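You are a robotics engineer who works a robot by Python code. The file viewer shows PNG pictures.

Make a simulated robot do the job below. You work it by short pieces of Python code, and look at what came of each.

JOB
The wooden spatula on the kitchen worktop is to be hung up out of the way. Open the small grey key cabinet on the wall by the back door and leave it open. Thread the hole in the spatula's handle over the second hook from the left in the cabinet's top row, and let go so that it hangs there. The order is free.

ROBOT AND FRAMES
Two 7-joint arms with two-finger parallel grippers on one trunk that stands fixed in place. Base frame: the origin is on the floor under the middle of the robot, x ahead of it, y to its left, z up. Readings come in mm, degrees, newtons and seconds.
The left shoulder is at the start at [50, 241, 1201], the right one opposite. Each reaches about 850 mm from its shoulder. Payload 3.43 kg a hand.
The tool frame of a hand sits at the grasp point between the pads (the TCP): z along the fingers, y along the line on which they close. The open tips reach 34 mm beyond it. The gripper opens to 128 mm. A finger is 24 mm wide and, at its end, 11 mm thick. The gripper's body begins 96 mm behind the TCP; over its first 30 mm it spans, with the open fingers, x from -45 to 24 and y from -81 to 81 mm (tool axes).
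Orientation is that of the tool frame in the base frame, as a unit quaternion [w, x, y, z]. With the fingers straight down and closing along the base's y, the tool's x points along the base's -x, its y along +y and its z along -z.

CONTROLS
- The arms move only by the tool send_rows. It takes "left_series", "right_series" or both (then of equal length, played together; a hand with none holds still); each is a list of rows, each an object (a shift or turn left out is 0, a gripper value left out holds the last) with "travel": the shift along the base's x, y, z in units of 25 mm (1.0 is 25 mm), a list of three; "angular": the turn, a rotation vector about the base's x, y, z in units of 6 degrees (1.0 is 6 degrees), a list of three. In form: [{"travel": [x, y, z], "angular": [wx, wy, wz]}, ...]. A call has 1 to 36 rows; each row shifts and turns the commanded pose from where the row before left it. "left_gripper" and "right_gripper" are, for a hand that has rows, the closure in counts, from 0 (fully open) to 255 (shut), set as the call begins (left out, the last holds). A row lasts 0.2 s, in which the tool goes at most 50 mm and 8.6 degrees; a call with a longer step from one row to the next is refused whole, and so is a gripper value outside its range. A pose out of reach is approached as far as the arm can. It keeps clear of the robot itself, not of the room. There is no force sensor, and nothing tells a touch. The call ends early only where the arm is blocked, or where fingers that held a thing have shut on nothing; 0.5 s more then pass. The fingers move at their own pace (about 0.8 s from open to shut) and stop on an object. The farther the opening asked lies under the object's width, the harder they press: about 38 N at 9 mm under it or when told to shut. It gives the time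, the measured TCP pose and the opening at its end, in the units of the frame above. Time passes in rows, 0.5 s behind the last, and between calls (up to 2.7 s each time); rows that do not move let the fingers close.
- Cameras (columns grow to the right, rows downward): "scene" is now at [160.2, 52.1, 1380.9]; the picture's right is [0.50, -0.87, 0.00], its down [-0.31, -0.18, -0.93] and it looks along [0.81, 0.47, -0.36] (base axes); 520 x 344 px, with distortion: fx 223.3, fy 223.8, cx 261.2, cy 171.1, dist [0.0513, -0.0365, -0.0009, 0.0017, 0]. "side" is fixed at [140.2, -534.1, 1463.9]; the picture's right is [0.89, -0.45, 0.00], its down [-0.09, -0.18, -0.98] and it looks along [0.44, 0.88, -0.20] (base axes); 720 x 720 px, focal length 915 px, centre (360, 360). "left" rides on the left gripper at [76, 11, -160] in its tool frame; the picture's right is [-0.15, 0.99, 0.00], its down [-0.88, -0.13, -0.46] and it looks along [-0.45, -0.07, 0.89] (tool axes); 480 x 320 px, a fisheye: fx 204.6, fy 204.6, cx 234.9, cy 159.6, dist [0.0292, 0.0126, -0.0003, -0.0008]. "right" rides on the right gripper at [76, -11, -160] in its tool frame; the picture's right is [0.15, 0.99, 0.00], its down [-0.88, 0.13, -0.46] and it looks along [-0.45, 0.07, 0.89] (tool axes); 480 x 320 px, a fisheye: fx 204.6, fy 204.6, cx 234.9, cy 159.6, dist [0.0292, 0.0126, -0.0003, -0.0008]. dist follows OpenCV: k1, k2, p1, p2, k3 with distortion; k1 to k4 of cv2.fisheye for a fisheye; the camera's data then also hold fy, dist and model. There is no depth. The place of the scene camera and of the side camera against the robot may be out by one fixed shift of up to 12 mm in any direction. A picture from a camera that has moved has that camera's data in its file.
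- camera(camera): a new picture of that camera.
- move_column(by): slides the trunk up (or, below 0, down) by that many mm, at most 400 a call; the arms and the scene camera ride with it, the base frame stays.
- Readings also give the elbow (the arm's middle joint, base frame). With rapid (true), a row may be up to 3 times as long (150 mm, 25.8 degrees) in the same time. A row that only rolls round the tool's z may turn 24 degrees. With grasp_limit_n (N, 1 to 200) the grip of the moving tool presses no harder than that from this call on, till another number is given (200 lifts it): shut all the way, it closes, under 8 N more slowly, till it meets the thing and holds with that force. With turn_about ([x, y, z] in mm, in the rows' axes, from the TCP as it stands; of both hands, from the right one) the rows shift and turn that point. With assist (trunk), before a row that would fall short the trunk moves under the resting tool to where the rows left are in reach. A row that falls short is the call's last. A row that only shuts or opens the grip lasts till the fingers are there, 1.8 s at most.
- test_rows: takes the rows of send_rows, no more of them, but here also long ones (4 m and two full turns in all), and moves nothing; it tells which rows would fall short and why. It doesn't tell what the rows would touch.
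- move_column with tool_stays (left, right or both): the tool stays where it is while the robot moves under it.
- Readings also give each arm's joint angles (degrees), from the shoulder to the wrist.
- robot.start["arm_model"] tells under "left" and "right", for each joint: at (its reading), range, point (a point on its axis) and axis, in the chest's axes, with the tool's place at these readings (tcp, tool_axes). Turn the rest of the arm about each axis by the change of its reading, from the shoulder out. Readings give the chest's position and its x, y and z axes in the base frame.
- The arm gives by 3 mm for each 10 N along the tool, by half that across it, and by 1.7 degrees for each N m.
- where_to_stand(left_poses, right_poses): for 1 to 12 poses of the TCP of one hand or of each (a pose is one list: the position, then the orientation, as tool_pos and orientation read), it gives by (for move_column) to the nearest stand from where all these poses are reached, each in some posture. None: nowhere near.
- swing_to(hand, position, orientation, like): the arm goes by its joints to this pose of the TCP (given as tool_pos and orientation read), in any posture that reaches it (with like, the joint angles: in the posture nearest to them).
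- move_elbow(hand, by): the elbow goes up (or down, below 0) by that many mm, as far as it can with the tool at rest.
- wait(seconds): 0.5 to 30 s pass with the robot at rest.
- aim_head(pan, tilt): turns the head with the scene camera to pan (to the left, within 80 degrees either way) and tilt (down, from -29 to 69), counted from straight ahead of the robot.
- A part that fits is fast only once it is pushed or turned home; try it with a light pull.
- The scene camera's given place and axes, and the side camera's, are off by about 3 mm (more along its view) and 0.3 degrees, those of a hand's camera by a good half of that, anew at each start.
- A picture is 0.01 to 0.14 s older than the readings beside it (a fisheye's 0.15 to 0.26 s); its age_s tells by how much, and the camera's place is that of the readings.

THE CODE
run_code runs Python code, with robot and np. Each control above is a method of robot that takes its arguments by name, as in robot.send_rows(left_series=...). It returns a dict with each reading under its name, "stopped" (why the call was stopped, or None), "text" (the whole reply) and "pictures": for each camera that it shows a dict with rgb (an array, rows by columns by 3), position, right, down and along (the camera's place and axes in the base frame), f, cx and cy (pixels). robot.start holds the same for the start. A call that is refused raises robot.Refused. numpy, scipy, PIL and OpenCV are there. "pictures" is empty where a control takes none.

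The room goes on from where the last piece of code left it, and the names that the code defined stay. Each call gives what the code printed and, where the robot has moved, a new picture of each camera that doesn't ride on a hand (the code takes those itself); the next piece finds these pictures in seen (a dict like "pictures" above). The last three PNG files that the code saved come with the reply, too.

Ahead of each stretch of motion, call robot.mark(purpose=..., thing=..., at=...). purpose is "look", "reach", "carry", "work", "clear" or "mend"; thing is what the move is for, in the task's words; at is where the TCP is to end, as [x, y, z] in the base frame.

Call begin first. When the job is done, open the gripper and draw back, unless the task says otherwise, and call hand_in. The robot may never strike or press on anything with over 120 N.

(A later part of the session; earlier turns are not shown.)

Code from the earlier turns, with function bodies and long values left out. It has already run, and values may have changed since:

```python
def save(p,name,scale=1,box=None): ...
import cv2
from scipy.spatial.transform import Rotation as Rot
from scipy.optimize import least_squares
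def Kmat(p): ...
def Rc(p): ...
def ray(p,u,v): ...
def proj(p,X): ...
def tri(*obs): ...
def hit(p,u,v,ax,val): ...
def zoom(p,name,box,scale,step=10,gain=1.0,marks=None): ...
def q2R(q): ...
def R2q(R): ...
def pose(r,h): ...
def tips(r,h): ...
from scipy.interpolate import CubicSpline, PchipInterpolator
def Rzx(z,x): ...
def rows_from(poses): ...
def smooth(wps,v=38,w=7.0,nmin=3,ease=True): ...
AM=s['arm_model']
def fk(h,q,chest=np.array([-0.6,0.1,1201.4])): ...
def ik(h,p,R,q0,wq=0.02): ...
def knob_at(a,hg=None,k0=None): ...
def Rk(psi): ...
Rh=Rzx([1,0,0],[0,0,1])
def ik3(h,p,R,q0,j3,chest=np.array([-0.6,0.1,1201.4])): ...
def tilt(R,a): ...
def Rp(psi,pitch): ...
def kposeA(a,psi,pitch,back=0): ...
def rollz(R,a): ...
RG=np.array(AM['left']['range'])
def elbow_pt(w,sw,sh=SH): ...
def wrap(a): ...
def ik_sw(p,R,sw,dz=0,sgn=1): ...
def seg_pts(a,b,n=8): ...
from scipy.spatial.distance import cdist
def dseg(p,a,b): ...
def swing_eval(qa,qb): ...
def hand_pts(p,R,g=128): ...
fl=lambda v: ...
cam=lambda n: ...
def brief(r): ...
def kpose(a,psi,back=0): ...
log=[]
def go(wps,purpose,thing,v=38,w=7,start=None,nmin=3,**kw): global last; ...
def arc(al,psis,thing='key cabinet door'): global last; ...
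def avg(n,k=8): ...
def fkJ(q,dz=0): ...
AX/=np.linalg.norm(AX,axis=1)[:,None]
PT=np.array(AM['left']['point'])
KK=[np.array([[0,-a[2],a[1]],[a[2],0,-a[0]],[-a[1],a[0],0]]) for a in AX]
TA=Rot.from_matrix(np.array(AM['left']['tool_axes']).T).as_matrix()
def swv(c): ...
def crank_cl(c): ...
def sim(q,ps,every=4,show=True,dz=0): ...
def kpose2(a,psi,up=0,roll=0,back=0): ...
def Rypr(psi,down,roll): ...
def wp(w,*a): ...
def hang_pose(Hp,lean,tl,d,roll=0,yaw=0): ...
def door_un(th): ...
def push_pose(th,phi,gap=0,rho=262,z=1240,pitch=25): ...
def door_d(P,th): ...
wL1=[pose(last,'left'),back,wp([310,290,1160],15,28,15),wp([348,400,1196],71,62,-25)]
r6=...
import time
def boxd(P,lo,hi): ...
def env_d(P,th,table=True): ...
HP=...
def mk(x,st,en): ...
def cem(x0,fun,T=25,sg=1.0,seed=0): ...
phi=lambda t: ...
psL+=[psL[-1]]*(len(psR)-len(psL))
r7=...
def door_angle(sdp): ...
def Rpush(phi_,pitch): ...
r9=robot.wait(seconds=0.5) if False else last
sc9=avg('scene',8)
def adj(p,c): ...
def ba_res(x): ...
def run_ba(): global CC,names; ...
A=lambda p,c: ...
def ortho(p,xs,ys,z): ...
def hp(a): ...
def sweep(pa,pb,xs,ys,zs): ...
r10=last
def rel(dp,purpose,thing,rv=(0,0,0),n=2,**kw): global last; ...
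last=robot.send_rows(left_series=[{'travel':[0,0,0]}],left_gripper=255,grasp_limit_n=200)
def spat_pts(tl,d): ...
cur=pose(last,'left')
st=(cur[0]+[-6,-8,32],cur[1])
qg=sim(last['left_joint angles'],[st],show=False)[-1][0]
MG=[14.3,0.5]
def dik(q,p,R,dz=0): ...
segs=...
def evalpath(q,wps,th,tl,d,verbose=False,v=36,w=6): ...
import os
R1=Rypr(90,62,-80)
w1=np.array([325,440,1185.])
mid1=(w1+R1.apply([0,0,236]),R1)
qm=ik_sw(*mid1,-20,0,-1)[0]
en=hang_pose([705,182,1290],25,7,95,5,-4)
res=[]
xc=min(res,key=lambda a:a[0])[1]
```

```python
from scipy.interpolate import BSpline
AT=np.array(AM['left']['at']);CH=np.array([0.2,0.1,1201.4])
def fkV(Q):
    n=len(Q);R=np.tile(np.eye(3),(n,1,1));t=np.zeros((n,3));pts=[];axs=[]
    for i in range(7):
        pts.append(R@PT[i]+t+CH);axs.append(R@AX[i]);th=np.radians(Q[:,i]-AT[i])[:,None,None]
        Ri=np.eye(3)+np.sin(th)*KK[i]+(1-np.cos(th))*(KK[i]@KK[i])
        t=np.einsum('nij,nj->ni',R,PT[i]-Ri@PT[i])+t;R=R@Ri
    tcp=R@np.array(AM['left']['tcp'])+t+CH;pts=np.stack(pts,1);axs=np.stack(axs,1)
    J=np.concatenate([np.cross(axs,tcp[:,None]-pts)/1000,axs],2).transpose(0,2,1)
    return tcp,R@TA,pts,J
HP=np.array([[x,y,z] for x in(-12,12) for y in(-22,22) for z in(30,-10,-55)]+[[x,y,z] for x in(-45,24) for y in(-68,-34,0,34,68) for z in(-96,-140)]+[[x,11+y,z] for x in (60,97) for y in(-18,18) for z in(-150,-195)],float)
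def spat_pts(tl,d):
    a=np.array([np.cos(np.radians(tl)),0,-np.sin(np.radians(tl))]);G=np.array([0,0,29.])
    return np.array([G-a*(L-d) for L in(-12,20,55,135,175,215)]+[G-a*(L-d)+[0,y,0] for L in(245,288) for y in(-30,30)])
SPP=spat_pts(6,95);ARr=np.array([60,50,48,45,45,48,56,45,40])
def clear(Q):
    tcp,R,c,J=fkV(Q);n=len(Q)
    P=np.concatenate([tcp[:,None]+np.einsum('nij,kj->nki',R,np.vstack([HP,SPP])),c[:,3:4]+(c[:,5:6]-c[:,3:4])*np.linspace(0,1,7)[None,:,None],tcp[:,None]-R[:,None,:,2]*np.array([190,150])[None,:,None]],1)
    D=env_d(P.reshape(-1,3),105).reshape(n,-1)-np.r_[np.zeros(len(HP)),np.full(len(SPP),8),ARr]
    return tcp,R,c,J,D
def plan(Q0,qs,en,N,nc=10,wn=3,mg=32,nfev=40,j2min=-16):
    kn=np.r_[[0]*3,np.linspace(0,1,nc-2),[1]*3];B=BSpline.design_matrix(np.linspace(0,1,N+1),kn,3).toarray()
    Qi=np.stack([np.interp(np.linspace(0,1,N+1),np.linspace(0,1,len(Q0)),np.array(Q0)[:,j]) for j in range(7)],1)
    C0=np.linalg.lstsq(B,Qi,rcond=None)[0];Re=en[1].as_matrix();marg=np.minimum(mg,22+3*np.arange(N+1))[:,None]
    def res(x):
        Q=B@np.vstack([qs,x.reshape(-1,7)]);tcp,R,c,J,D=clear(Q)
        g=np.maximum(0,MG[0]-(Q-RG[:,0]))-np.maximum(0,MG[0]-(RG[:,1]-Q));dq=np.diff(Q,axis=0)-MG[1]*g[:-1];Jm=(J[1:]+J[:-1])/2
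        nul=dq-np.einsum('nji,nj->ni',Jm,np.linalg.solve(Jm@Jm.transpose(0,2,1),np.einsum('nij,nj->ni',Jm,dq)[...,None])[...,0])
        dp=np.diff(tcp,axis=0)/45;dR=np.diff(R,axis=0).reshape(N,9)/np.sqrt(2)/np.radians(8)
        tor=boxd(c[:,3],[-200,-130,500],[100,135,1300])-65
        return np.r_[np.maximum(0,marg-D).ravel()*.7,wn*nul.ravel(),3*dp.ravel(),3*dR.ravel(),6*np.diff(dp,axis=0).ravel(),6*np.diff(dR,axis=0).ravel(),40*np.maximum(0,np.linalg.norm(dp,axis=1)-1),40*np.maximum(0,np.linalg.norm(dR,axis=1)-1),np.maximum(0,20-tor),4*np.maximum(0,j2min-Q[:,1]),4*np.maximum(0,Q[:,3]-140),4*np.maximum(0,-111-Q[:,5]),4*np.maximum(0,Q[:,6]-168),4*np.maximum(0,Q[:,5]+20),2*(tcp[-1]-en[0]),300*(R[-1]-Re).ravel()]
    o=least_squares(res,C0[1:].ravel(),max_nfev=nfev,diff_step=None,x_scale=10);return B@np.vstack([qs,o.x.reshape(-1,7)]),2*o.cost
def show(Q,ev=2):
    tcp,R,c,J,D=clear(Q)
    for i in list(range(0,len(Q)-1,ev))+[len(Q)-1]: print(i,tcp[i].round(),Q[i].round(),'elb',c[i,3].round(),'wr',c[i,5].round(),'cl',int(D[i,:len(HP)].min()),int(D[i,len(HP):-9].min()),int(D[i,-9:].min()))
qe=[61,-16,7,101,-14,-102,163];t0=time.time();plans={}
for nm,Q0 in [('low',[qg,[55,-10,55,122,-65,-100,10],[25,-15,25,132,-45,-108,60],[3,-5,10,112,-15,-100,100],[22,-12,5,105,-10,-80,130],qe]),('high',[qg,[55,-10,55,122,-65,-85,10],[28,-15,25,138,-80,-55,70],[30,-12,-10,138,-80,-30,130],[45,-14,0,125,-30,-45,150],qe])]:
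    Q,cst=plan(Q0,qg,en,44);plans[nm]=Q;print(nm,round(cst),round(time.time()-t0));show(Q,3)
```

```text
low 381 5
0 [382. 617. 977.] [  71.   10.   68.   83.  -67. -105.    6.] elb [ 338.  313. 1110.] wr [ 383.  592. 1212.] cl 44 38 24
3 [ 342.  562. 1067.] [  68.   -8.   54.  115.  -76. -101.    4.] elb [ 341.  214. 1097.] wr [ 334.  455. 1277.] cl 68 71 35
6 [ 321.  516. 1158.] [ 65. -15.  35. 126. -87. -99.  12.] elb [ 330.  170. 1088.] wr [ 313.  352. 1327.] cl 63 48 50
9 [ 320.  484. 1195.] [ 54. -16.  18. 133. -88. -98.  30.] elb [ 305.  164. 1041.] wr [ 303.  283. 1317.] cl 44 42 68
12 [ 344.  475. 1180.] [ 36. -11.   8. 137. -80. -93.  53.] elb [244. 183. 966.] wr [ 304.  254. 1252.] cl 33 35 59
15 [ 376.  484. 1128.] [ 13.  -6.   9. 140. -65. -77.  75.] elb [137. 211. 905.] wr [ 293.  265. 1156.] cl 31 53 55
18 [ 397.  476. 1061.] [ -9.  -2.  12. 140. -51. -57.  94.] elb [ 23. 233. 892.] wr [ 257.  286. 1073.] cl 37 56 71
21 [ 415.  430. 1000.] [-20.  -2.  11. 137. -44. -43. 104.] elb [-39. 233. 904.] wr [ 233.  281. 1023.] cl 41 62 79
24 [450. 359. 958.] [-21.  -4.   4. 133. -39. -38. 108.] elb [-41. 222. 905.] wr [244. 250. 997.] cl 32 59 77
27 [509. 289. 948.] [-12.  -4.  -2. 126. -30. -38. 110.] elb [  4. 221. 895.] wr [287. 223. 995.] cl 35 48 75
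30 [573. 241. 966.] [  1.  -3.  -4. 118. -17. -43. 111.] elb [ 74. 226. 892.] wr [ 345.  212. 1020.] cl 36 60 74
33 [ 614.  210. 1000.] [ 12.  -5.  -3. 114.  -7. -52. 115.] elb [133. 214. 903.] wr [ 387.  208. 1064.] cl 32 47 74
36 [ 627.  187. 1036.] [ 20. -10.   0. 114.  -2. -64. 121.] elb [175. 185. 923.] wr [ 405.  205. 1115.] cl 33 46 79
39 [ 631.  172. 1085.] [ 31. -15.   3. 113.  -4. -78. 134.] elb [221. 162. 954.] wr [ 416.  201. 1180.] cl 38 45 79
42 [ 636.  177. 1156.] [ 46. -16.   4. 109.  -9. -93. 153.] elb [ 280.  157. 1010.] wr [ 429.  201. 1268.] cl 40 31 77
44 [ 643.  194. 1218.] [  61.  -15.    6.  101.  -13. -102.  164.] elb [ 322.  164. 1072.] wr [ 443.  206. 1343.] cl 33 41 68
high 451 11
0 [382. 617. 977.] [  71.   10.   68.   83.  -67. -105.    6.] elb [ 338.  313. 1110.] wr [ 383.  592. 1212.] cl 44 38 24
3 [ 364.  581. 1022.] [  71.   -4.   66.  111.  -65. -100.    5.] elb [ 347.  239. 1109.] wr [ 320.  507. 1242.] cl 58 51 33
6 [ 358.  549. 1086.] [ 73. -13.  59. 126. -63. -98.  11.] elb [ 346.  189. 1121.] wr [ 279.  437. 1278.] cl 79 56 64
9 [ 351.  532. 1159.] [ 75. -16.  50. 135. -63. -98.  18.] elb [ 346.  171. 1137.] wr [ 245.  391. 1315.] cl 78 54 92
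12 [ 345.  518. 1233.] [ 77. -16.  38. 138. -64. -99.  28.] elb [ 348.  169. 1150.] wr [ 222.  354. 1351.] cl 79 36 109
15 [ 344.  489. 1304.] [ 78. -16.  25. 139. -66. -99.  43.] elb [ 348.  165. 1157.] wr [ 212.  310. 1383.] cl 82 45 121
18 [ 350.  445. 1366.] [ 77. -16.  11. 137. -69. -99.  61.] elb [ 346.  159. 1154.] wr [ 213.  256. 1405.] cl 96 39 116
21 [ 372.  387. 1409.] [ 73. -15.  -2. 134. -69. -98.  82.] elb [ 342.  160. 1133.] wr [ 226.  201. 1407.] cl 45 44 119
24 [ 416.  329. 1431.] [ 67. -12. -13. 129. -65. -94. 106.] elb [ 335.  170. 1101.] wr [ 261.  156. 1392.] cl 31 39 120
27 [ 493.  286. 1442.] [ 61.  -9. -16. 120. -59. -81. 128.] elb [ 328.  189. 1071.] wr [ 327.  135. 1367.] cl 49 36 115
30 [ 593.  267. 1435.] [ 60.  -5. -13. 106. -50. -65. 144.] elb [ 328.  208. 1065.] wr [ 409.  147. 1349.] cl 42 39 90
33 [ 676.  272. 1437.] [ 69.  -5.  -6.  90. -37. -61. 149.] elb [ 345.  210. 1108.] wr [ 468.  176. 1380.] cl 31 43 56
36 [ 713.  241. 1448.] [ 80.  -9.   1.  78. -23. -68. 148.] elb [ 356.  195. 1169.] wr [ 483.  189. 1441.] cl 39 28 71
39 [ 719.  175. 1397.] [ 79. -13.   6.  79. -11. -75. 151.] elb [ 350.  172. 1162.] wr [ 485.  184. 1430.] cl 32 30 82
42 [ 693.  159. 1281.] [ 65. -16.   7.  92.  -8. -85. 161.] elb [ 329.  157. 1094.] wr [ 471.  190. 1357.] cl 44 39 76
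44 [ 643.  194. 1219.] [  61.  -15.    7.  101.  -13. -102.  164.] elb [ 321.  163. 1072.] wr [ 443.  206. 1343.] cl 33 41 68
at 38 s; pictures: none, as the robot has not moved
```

```python
def toposes(Q):
    tcp,R,_,_=fkV(Q);return [(p,Rot.from_matrix(M)) for p,M in zip(tcp,R)]
lift=[cur,(cur[0]+[-1,-1,11],cur[1])]
for N in (44,38,34):
    Q,cst=plan(plans['low'],qg,en,N,nfev=80);plans[N]=Q;ps=lift+toposes(Q);rw=rows_from(ps)
    print(N,round(cst),'max step',max(np.linalg.norm(r['travel']) for r in rw)*25,max(np.linalg.norm(r['angular']) for r in rw)*6)
    print(robot.test_rows(left_series=rows_from(ps[:36]+ps[-1:]))['text'][:250])
    if N==34: show(Q,2)
    for mg in ((16,.55),(14.3,1),(16,.25)):
        MG[:]=mg;Qs=np.array([o[0] for o in sim(last['left_joint angles'],ps,show=False)]);D=clear(Qs[2:])[-1];print('  ',mg,D.min().round(),Qs[:,1].min().round(),Qs[-1].round())
    MG[:]=16,.55
```

```text
44 344 max step 39.31043624458 8.033075386897274
every row is in reach
   (16, 0.55) 23.0 -18.0 [  61.  -15.    6.  101.  -13. -102.  164.]
   (14.3, 1) 23.0 -16.0 [  61.  -14.    5.  101.  -11. -102.  166.]
   (16, 0.25) 24.0 -21.0 [  61.  -19.   10.  101.  -17. -101.  160.]
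38 382 max step 45.214906019033535 8.041862393936059
every row is in reach
   (16, 0.55) 23.0 -18.0 [  61.  -15.    7.  101.  -13. -102.  164.]
   (14.3, 1) 23.0 -16.0 [  61.  -14.    6.  101.  -12. -102.  165.]
   (16, 0.25) 24.0 -20.0 [  61.  -19.   10.  101.  -17. -101.  160.]
34 429 max step 45.39090258612914 8.050984142371906
every row is in reach
0 [382. 617. 977.] [  71.   10.   68.   83.  -67. -105.    6.] elb [ 338.  313. 1110.] wr [ 383.  592. 1212.] cl 44 38 24
2 [ 343.  576. 1046.] [  69.   -4.   58.  109.  -74. -103.    1.] elb [ 343.  239. 1099.] wr [ 340.  489. 1265.] cl 52 65 30
4 [ 311.  539. 1117.] [  67.  -12.   44.  124.  -83. -100.    2.] elb [ 337.  190. 1093.] wr [ 310.  399. 1308.] cl 80 62 55
6 [ 290.  503. 1174.] [ 61. -16.  28. 133. -91. -98.   9.] elb [ 323.  165. 1073.] wr [ 290.  323. 1327.] cl 71 33 74
8 [ 286.  467. 1200.] [ 51. -16.  12. 137. -95. -99.  21.] elb [ 296.  161. 1029.] wr [ 284.  260. 1313.] cl 62 47 93
10 [ 298.  438. 1189.] [ 35. -12.  -2. 139. -96. -99.  42.] elb [242. 175. 966.] wr [ 291.  213. 1260.] cl 55 55 93
12 [ 313.  418. 1139.] [ 15.  -6. -11. 140. -94. -98.  71.] elb [150. 203. 910.] wr [ 289.  186. 1176.] cl 54 52 99
14 [ 322.  404. 1070.] [ -4.  -0. -16. 140. -88. -95. 100.] elb [ 50. 235. 891.] wr [ 263.  177. 1095.] cl 75 31 117
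16 [ 335.  390. 1015.] [-15.   4. -18. 140. -79. -89. 120.] elb [-11. 258. 897.] wr [ 235.  179. 1050.] cl 74 33 129
18 [364. 371. 982.] [-18.   7. -16. 140. -68. -81. 131.] elb [-29. 271. 903.] wr [ 226.  188. 1037.] cl 48 47 126
20 [401. 345. 967.] [-16.   7. -15. 140. -54. -76. 135.] elb [-18. 273. 900.] wr [ 235.  195. 1043.] cl 31 32 113
22 [441. 311. 967.] [-10.   5. -13. 139. -40. -75. 135.] elb [ 15. 266. 894.] wr [ 255.  199. 1061.] cl 33 50 99
24 [480. 277. 983.] [ -1.   2. -11. 137. -28. -78. 134.] elb [ 64. 247. 891.] wr [ 284.  200. 1090.] cl 34 55 90
26 [ 516.  249. 1012.] [ 10.  -4.  -8. 133. -21. -85. 134.] elb [125. 216. 901.] wr [ 318.  198. 1131.] cl 31 42 88
28 [ 546.  222. 1050.] [ 23. -11.  -4. 128. -18. -94. 138.] elb [186. 183. 928.] wr [ 351.  194. 1179.] cl 36 42 91
30 [ 574.  199. 1096.] [ 35. -15.  -1. 121. -16. -99. 145.] elb [237. 162. 966.] wr [ 380.  192. 1229.] cl 44 38 93
32 [ 606.  189. 1150.] [  46.  -16.    2.  113.  -14. -102.  155.] elb [ 280.  158. 1010.] wr [ 409.  194. 1280.] cl 44 31 88
34 [ 643.  194. 1218.] [  61.  -15.    7.  101.  -13. -102.  164.] elb [ 321.  163. 1072.] wr [ 443.  206. 1343.] cl 33 41 68
   (16, 0.55) 23.0 -18.0 [  61.  -16.    7.  101.  -13. -102.  164.]
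   (14.3, 1) 23.0 -17.0 [  61.  -14.    6.  101.  -12. -102.  165.]
   (16, 0.25) 24.0 -20.0 [  61.  -19.   10.  101.  -17. -101.  160.]
at 38 s; pictures: scene, side
```

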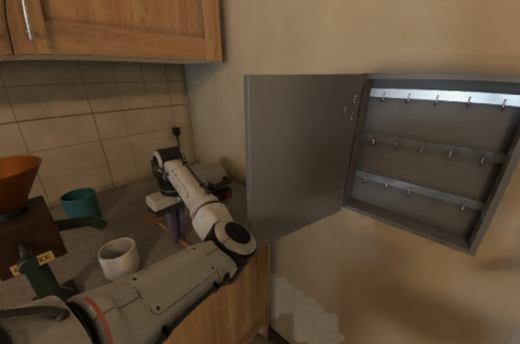

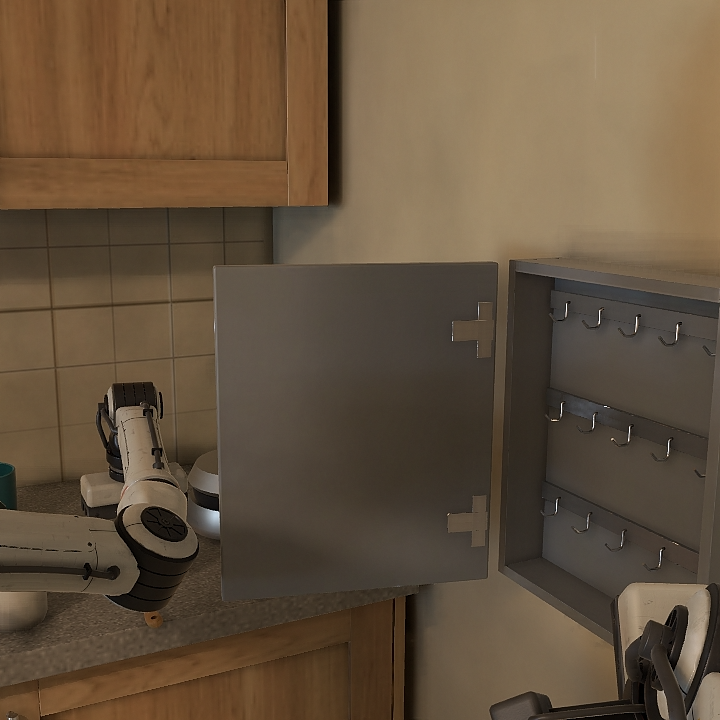

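```python
Q=plans[38];show(Q,3)
a_=np.array([np.cos(np.radians(6)),0,-np.sin(np.radians(6))]);G_=np.array([0,0,29.])
SPD=np.array([G_-a_*(L-95)+[0,y,0] for L in range(-12,295,8) for y in((0,) if L<225 else (-30,0,30))])
HPD=np.array([[x,y,z] for x in(-12,12) for y in(-22,22) for z in range(-96,35,10)]+[[x,y,z] for x in(-45,-22,0,24) for y in range(-68,69,17) for z in(-96,-118,-140)]+[[x,11+y,z] for x in (60,78,97) for y in(-18,0,18) for z in(-150,-172,-195)],float)
def dense(Q):
    tcp,R,c,_=fkV(Q);return [(int(env_d(p+HPD@M.T,105).min()),int(env_d(p+SPD@M.T,105).min()-7),int(cdist(p+SPD@M.T,np.vstack([seg_pts(cc[1],cc[3]),seg_pts(cc[3],cc[5])])).min()-70)) for p,M,cc in zip(tcp,R,c)]
print(np.min(dense(Q),0))
cs=CubicSpline(np.arange(39),Q)
tA=np.array([0,1,2,3,4,5,6,7,8,8.7,9]);psA=[pose(last,'left'),lift[1]]+toposes(cs(tA))
t=robot.test_rows(left_series=rows_from(psA))['text'];print(t)
if t.startswith('every') and np.min(dense(Q))>20:
    robot.mark(purpose='carry',thing='wooden spatula',at=fl(psA[-1][0]))
    last=robot.send_rows(left_series=rows_from(psA));brief(last);print(cs(9).round(1))
    r13=last;l13=avg('left',6);sd13=avg('side',6);sc13=avg('scene',6);zoom(l13,'a.png',(170,15,310,220),6,10,1.5)
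```

```text
0 [382. 617. 977.] [  71.   10.   68.   83.  -67. -105.    6.] elb [ 338.  313. 1110.] wr [ 383.  592. 1212.] cl 44 38 24
3 [ 327.  559. 1082.] [  68.   -8.   52.  118.  -78. -101.   -0.] elb [ 341.  213. 1097.] wr [ 322.  444. 1288.] cl 74 61 42
6 [ 291.  506. 1171.] [ 62. -16.  30. 133. -89. -99.   5.] elb [ 325.  167. 1077.] wr [ 286.  329. 1327.] cl 74 38 76
9 [ 297.  459. 1199.] [ 47. -15.   8. 138. -93. -99.  25.] elb [ 283.  164. 1011.] wr [ 284.  246. 1300.] cl 58 52 90
12 [ 325.  427. 1162.] [ 24.  -9.  -7. 140. -90. -97.  57.] elb [191. 192. 929.] wr [ 294.  199. 1211.] cl 40 51 87
15 [ 345.  411. 1080.] [ -2.  -1. -13. 140. -83. -90.  94.] elb [ 60. 233. 891.] wr [ 270.  189. 1102.] cl 58 31 100
18 [ 363.  388. 1006.] [-17.   5. -14. 140. -72. -79. 119.] elb [-23. 263. 900.] wr [ 233.  195. 1042.] cl 48 41 117
21 [397. 354. 970.] [-20.   6. -13. 140. -57. -71. 129.] elb [-35. 272. 904.] wr [ 228.  201. 1032.] cl 31 56 114
24 [446. 310. 966.] [-12.   5. -11. 138. -39. -70. 129.] elb [  4. 266. 895.] wr [ 253.  205. 1052.] cl 33 40 96
27 [497. 266. 991.] [  1.   1.  -9. 135. -24. -76. 128.] elb [ 75. 243. 892.] wr [ 294.  204. 1094.] cl 32 47 85
30 [ 541.  231. 1031.] [ 16.  -7.  -5. 129. -17. -87. 131.] elb [156. 199. 912.] wr [ 340.  200. 1150.] cl 32 38 87
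33 [ 575.  198. 1083.] [ 32. -14.  -1. 122. -15. -96. 141.] elb [225. 164. 957.] wr [ 378.  193. 1214.] cl 42 43 93
36 [ 611.  186. 1154.] [  47.  -16.    2.  112.  -13. -101.  155.] elb [ 283.  158. 1013.] wr [ 413.  195. 1282.] cl 44 33 86
38 [ 643.  194. 1218.] [  61.  -15.    6.  101.  -13. -102.  164.] elb [ 322.  164. 1072.] wr [ 443.  206. 1343.] cl 33 41 68
[ 31  27 152]
every row is in reach
stopped None t 41.0 pos [ 296.3  459.6 1196.8] q [-0.469, 0.718, -0.448, -0.254] z [ 0.055  0.9   -0.431] gap 10.8 j [47.2, -15.5, 8.2, 138.4, -92.9, -98.9, 24.8] elb [283.6, 162.8, 1011.3] chest [-1.2, -0.4, 1200.2]
[ 47.  -15.    7.7 138.4 -93.  -99.3  25. ]
at 41 s; pictures: scene, side, a.png
```

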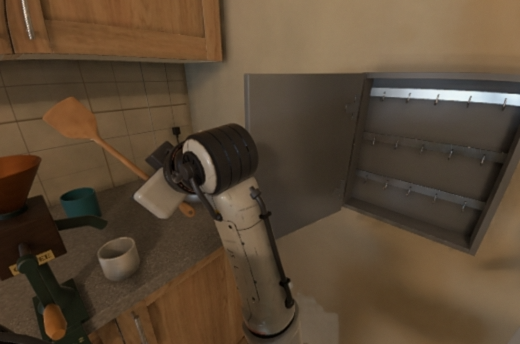

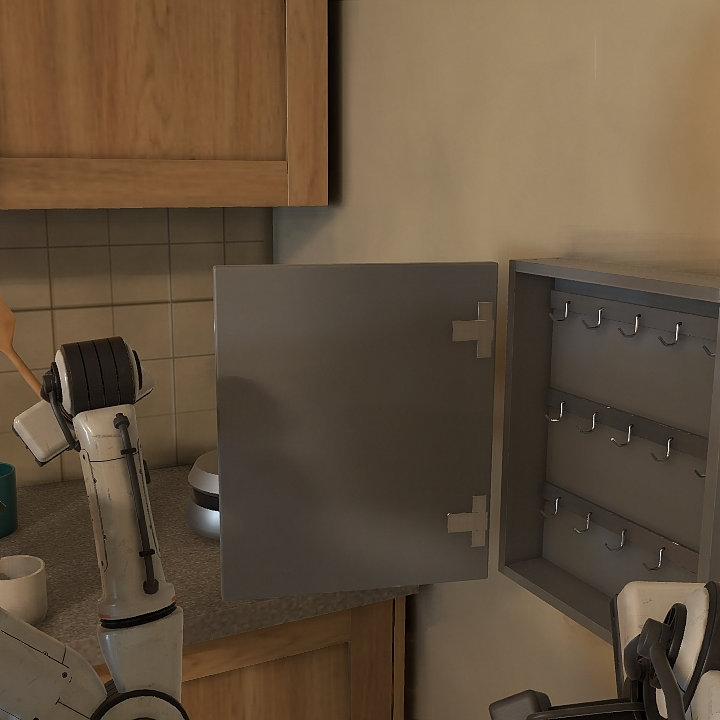

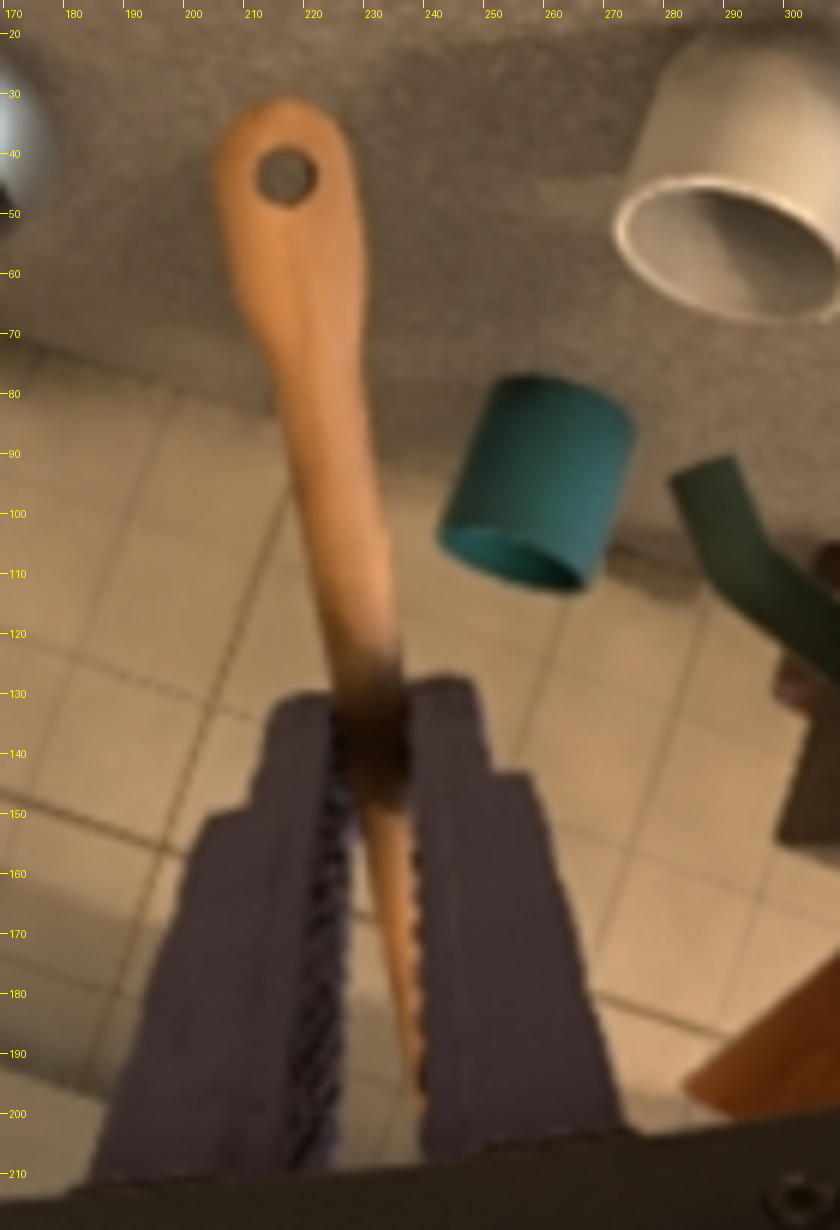

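```python
P,R=pose(last,'left');uv=proj(A(sc13,'sc'),P+R.apply(SPP));print(uv.round(0))
zoom(sc13,'b.png',(20,70,220,240),5,10,1.6,uv)
okblade=np.linalg.norm(uv[-2:].mean(0)-[57,108])<12
tB=np.r_[9.35,10,np.arange(11,37),36.8,37.4,37.8,38];psB=[toposes(cs([9]))[0]]+toposes(cs(tB))
t=robot.test_rows(left_series=rows_from(psB))['text'];print(len(psB),t,okblade)
if t.startswith('every') and okblade:
    robot.mark(purpose='carry',thing='wooden spatula',at=fl(psB[-1][0]))
    last=robot.send_rows(left_series=rows_from(psB));brief(last)
    r14=last;l14=avg('left',8);sd14=avg('side',8);sc14=avg('scene',6);zoom(l14,'a.png',(90,0,370,200),5,10,1.5)
```

```text
[[195. 217.]
 [183. 207.]
 [169. 196.]
 [135. 169.]
 [116. 154.]
 [ 95. 138.]
 [ 95. 115.]
 [ 63. 136.]
 [ 72.  96.]
 [ 39. 117.]]
33 every row is in reach True
stopped None t 48.4 pos [ 643.1  194.2 1216.6] q [-0.008, 0.871, -0.066, 0.487] z [ 0.849 -0.05  -0.526] gap 10.8 j [60.5, -15.3, 7.0, 101.1, -12.8, -101.6, 163.8] elb [320.5, 164.1, 1069.0] chest [-1.2, -0.5, 1200.2]
at 48 s; pictures: scene, side, b.png, a.png
```

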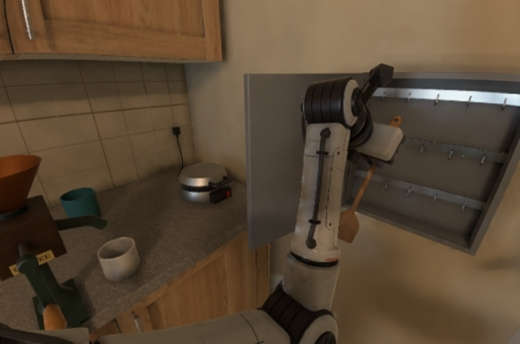

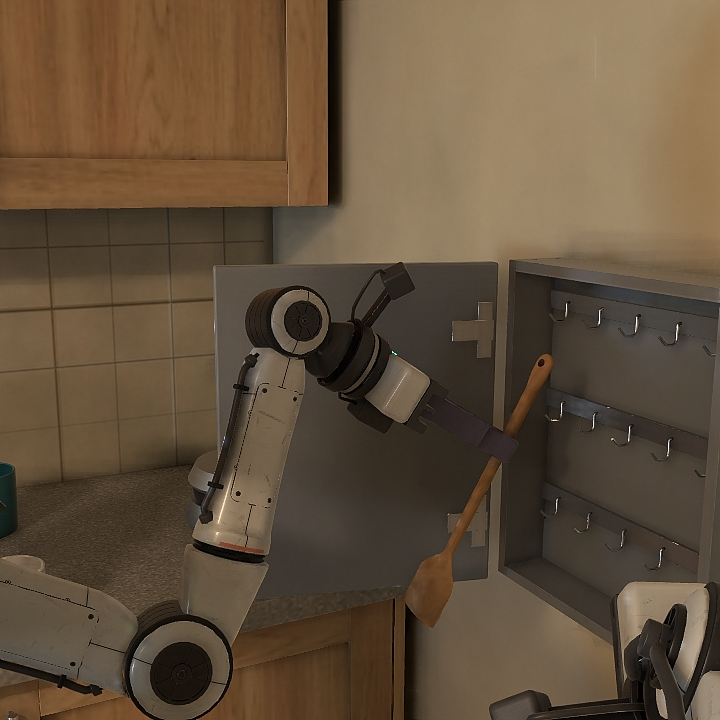

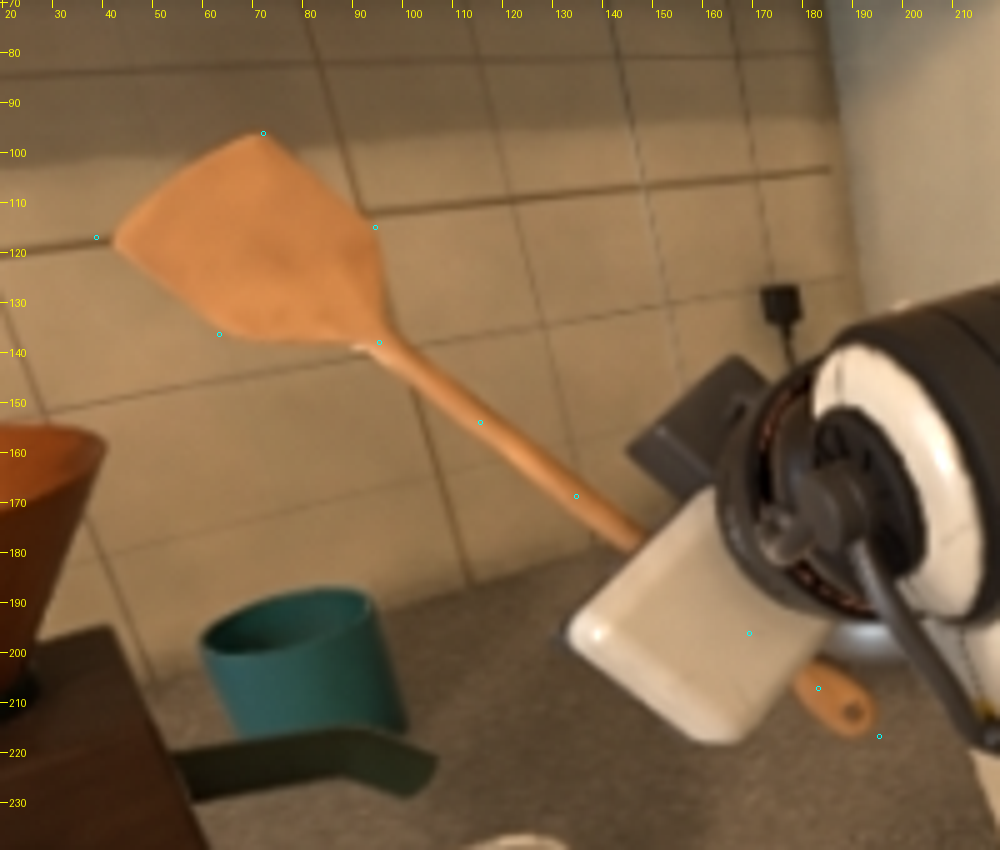

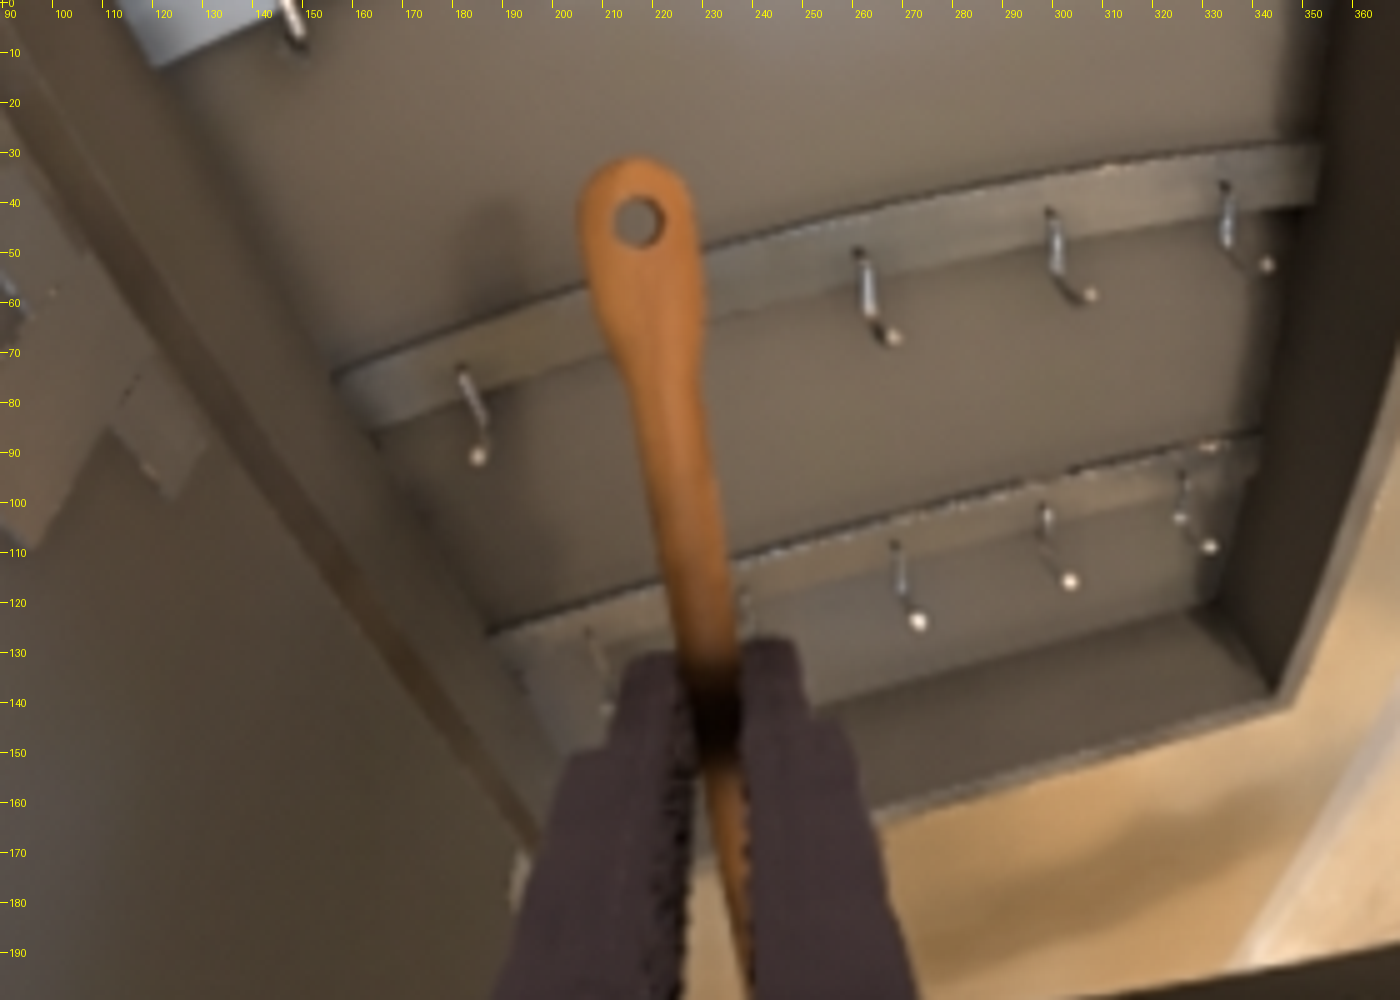

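```python
zoom(sd14,'a.png',(525,290,625,390),12,5,2.2)
zoom(sd14,'b.png',(530,390,720,600),6,10,2.6)
zoom(l14,'c.png',(200,26,236,62),24,2,1.5)
```

```text
at 48 s; pictures: a.png, b.png, c.png
```

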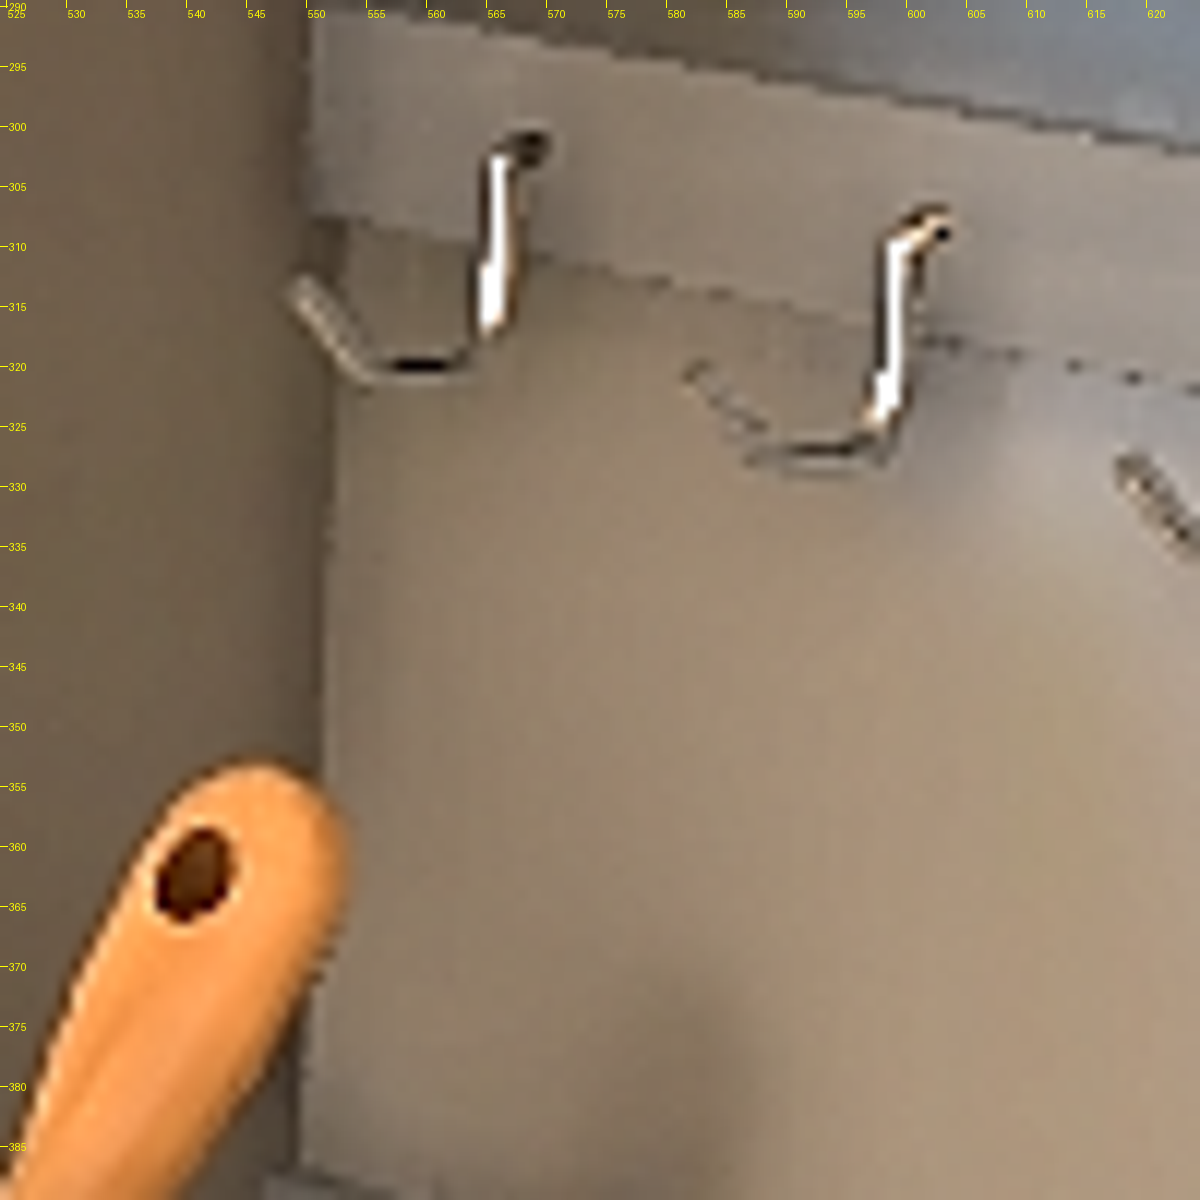

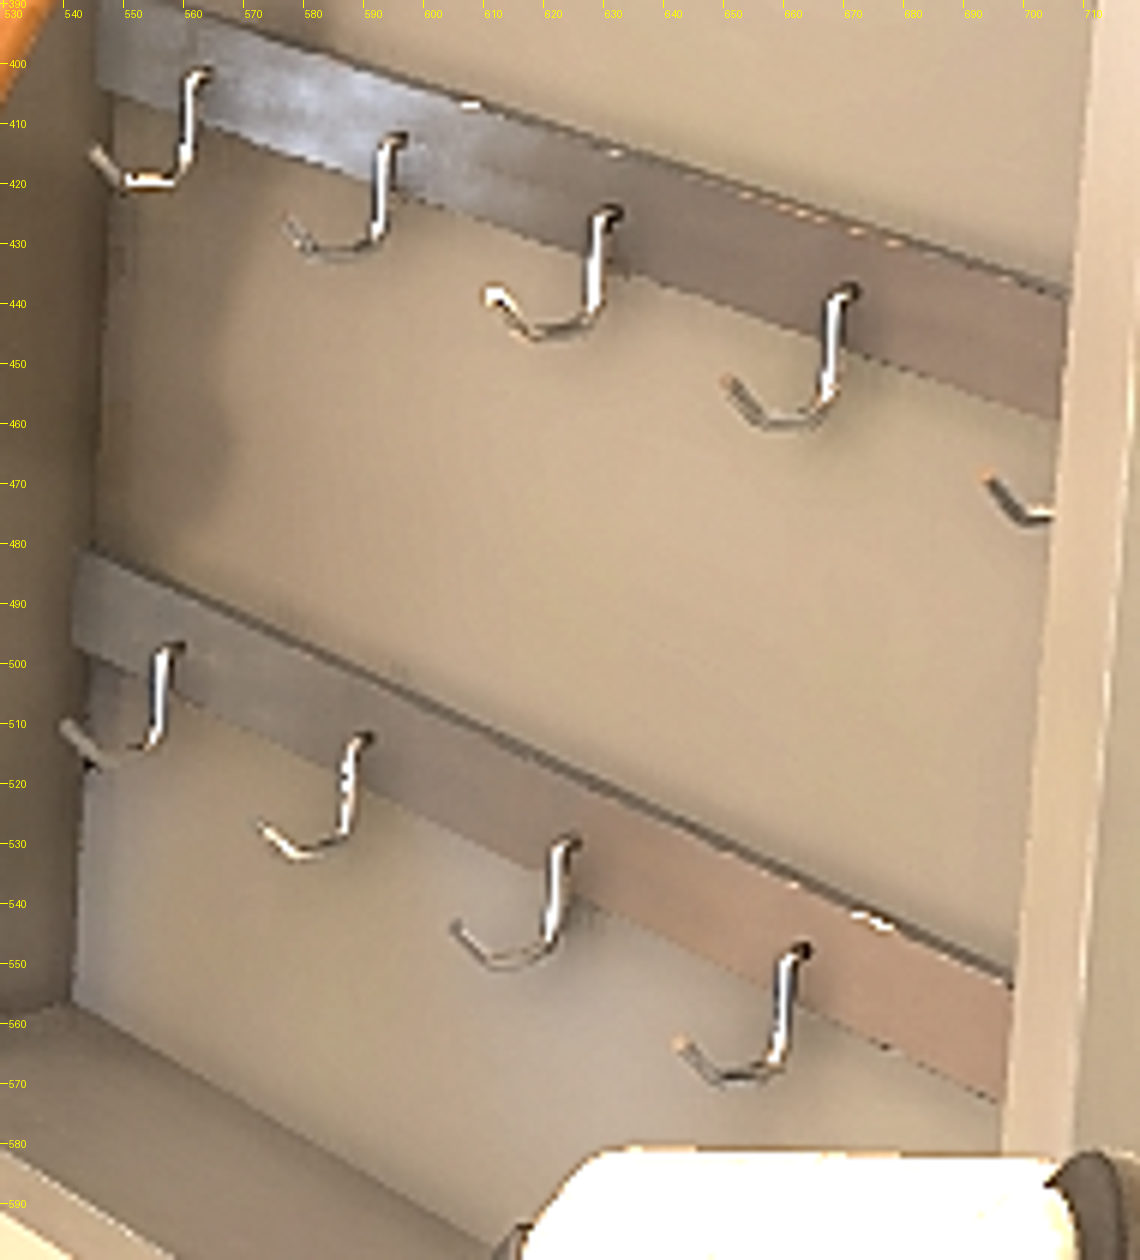

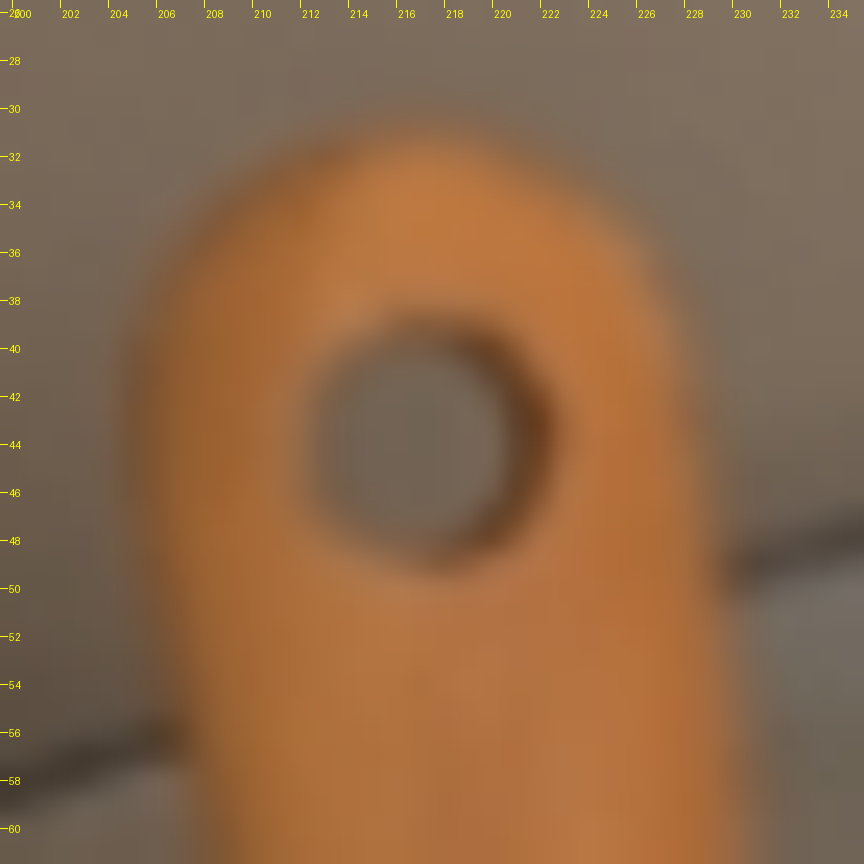

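```python
L,S=A(l14,'l'),A(sd14,'sd')
for n,a,b in[('r2h1',(185,90.8),(545.3,414.7)),('r2h3',(268.2,67),(611.3,438.6)),('r2h4',(307.7,58.4),(650.8,453.2)),('r2h5',(343,52.4),(694,468.8)),('r3h1',(210.8,141.3),(540.5,510.2)),('r3h3',(273.3,123.7),(605.3,544)),('r3h4',(303.6,115.8),(642.8,563.3))]:
    print(n,tri((L,*a),(S,*b)))
for n,a,b in[('root r2h1',(181.6,72.7),(563.7,401.8)),('root r2h3',(261.2,50),(631.7,425)),('root r2h4',(299.4,41.7),(671,438))]: print(n,tri((L,*a),(S,*b)))
Hf,e=tri((L,217.3,43.9),(S,540.6,362.4));print('hole front',Hf,e)
P,R=pose(r14,'left');hf_t=R.inv().apply(Hf-P);print('in tool',hf_t.round(1))
for uv in[(582.5,320.8),(587.5,327.6),(596.5,328),(598.5,324),(599.3,309),(602.5,308)]: print(uv,hit(S,*uv,1,184))
for uv in[(549.7,313.7),(618.5,328.3),(658.5,336.5)]: print(uv,hit(S,*uv,0,758))
print('floor lip',tri((L,345,139),(A(sc9,'sc'),469.3,250)),hit(S,505,566,0,727),hit(S,499,571,0,727),hit(S,541,556,1,268),'top lip',hit(S,515,270.5,0,727))
zoom(sd14,'a.png',(390,340,570,640),4,10,1.8,proj(S,P+R.apply(SPP)))
```

```text
r2h1 (array([ 752.9,  235. , 1214.8]), [0.2, 0.2])
r2h3 (array([ 751.3,  129.6, 1215.9]), [0.1, 0.1])
r2h4 (array([ 752.3,   77.1, 1215.5]), [0.0, 0.0])
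r2h5 (array([ 752.5,   24.9, 1215.7]), [0.0, 0.0])
r3h1 (array([ 751.7,  234.9, 1105.7]), [0.5, 0.5])
r3h3 (array([ 752.2,  129.9, 1105.6]), [0.1, 0.1])
r3h4 (array([ 752.2,   77.4, 1105.8]), [0.0, 0.0])
root r2h1 (array([ 777.2,  234.8, 1226.7]), [0.1, 0.1])
root r2h3 (array([ 776.9,  129.8, 1226.5]), [0.2, 0.2])
root r2h4 (array([ 777.2,   77.7, 1226.9]), [0.1, 0.1])
hole front [ 700.5  180.1 1287.5] [0.0, 0.0]
in tool [91.5  2.3 12.2]
(582.5, 320.8) [ 754.1  184.  1325. ]
(587.5, 327.6) [ 761.   184.  1317.6]
(596.5, 328) [ 772.9  184.  1316.3]
(598.5, 324) [ 775.2  184.  1320.3]
(599.3, 309) [ 775.1  184.  1335.8]
(602.5, 308) [ 779.3  184.  1336.6]
(549.7, 313.7) [ 758.   241.6 1324.3]
(618.5, 328.3) [ 758.   136.  1324.2]
(658.5, 336.5) [ 758.    83.3 1324.5]
floor lip (array([ 731.2,   -9.4, 1030.6]), [1.0, 1.0]) [ 727.  262. 1034.] [ 727.   273.1 1023.5] [ 782.4  268.  1033.2] top lip [ 727.   264.  1369.7]
at 48 s; pictures: a.png
```

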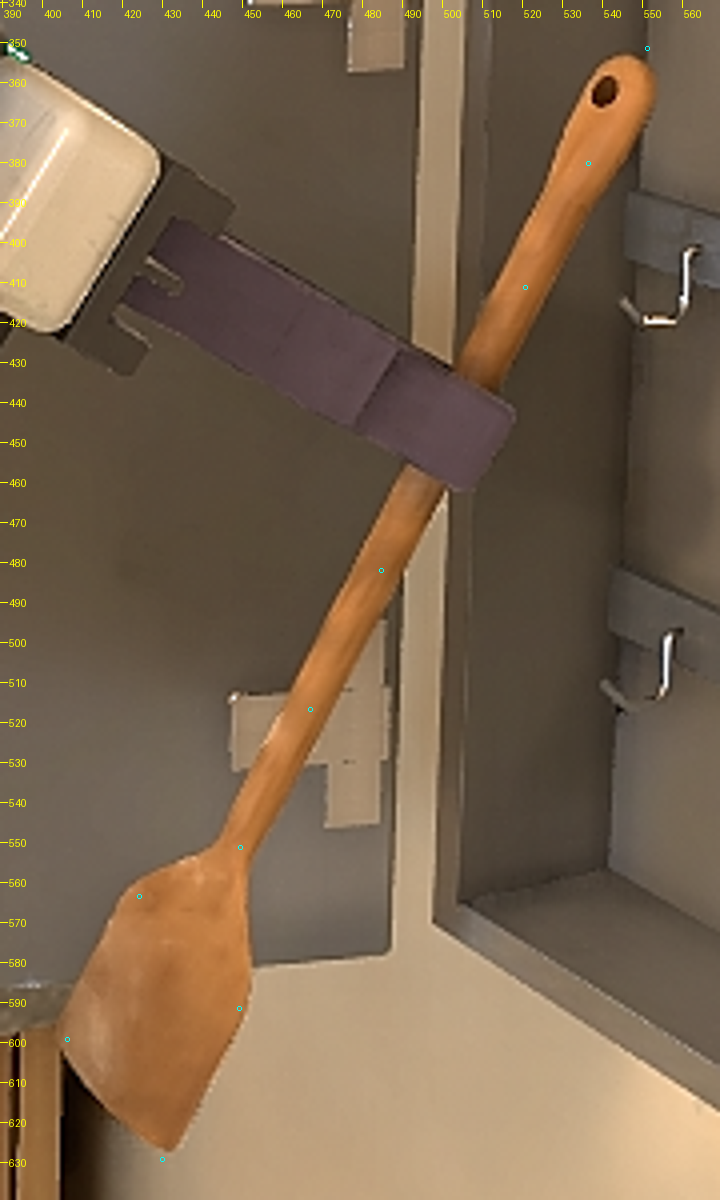

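```python
a_t=np.array([0.994,0.014,-0.108]);a_t/=np.linalg.norm(a_t);n_t=np.array([0.107,-0.174,0.979]);n_t-=a_t*(n_t@a_t);n_t/=np.linalg.norm(n_t)
hc_t=hf_t+5.7*n_t;Rs_t=Rzx(n_t,a_t)
def spose(C,lean,twist=4,roll=2):
    Rs=Rot.from_euler('y',lean,degrees=True)*Rot.from_euler('x',roll,degrees=True)*Rot.from_euler('z',twist,degrees=True)*Rh
    R=Rs*Rs_t.inv();return np.array(C,float)-R.apply(hc_t),R
HY=182.3;HK=np.array([[752.6,1325.3],[759.5,1318],[771.4,1316.7],[773.6,1320.5],[773.6,1336]])
W=np.vstack([seg_pts(a,b,25) for a,b in zip(HK[:-1],HK[1:])])
def cl2(c,lean):
    l=np.radians(lean);n=np.array([np.cos(l),-np.sin(l)]);a=np.array([np.sin(l),np.cos(l)]);s_=(W-c)@n;t=(W-c)@a
    P2=np.stack([s_,t,0*t],1);return min(boxd(P2,[-5.8,4.3,-1],[5.8,9,1]).min(),boxd(P2,[-5.8,-60,-1],[5.8,-4.3,1]).min())-1.4
TP=[]
for x,ln in[(743,35),(748,35),(751,35),(754,34),(757,30),(759.5,25),(762,19),(764,14)]:
    zz=np.arange(1310,1336,.1);zc=np.interp(x,[743,752.6,759.5,771],[1332.5,1325.3,1318,1316.7]);zz=zz[abs(zz-zc)<(2.5 if x>745 else .1)]
    z=zz[np.argmax([cl2(np.array([x,z]),ln) for z in zz])];TP.append(([x,HY,z],ln));p,R=spose(*TP[-1])
    print(x,z.round(1),ln,'clear',cl2(np.array([x,z]),ln).round(1),'tcp',p.round(1),'door',door_d(p+R.apply(HPD),105).min().round(),'top',boxd(p+R.apply(HPD),[726,-20,1368],[790,281,1381]).min().round(),'hook2',(cdist(p+R.apply(SPD),[[752.3,HY,1215.5]]).min()-7).round(1))
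ps=smooth([pose(last,'left'),spose([732,HY,1336],34),spose(*TP[0])],16,3);sim(last['left_joint angles'],ps+[spose(*a) for a in TP],2)
print(robot.test_rows(left_series=rows_from(ps+[spose(*a) for a in TP[1:]]))['text'])
```

```text
743 1332.6 35 clear 5.9 tcp [ 669.2  188.4 1275. ] door 22.0 top 95.0 hook2 66.6
748 1328.4 35 clear 2.8 tcp [ 674.2  188.4 1270.8] door 21.0 top 94.0 hook2 60.1
751 1325.9 35 clear 2.4 tcp [ 677.2  188.4 1268.3] door 20.0 top 94.0 hook2 56.2
754 1323.2 34 clear 1.9 tcp [ 681.2  188.4 1264.4] door 19.0 top 95.0 hook2 50.7
757 1321.1 30 clear 1.5 tcp [ 688.5  188.4 1257.3] door 19.0 top 99.0 hook2 40.8
759.5 1319.5 25 clear 1.5 tcp [ 696.8  188.4 1250. ] door 18.0 top 103.0 hook2 29.4
762 1318.3 19 clear 1.8 tcp [ 706.9  188.4 1242.6] door 17.0 top 109.0 hook2 16.5
764 1319.3 14 clear 0.4 tcp [ 715.7  188.4 1239.1] door 16.0 top 112.0 hook2 6.2
   [ 643.  194. 1217.] [  60.  -15.    7.  101.  -13. -101.  164.] 0.0 sw -14 elb [ 320.  161. 1070.] wr [ 443.  206. 1341.] crank 213
   [ 644.  192. 1243.] [  67.  -16.    8.   97.  -14. -105.  165.] 0.0 sw -15 elb [ 333.  161. 1101.] wr [ 449.  206. 1375.] crank 216
   [ 651.  189. 1272.] [  75.  -16.   12.   87.  -15. -108.  167.] 0.0 sw -17 elb [ 345.  160. 1145.] wr [ 465.  209. 1416.] crank 221
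   [ 664.  188. 1277.] [  80.  -16.   15.   80.  -16. -108.  168.] 0.0 sw -20 elb [ 348.  160. 1169.] wr [ 486.  212. 1430.] crank 221
   [ 669.  188. 1275.] [  81.  -17.   17.   78.  -18. -106.  167.] 0.0 sw -22 elb [ 348.  157. 1173.] wr [ 493.  212. 1430.] crank 221
   [ 677.  188. 1268.] [  81.  -17.   18.   77.  -19. -104.  167.] 0.0 sw -23 elb [ 347.  155. 1172.] wr [ 501.  212. 1424.] crank 221
   [ 688.  188. 1257.] [ 76. -19.  18.  81. -18. -99. 165.] 0.0 sw -24 elb [ 342.  149. 1149.] wr [ 500.  212. 1397.] crank 221
   [ 707.  188. 1243.] [ 67. -19.  16.  88. -14. -86. 163.] 0.0 sw -24 elb [ 328.  143. 1103.] wr [ 495.  212. 1344.] crank 219
   [ 716.  188. 1239.] [ 63. -19.  16.  89. -11. -80. 162.] 0.0 sw -23 elb [ 322.  144. 1086.] wr [ 496.  212. 1321.] crank 217
every row is in reach
at 48 s; pictures: scene, side
```

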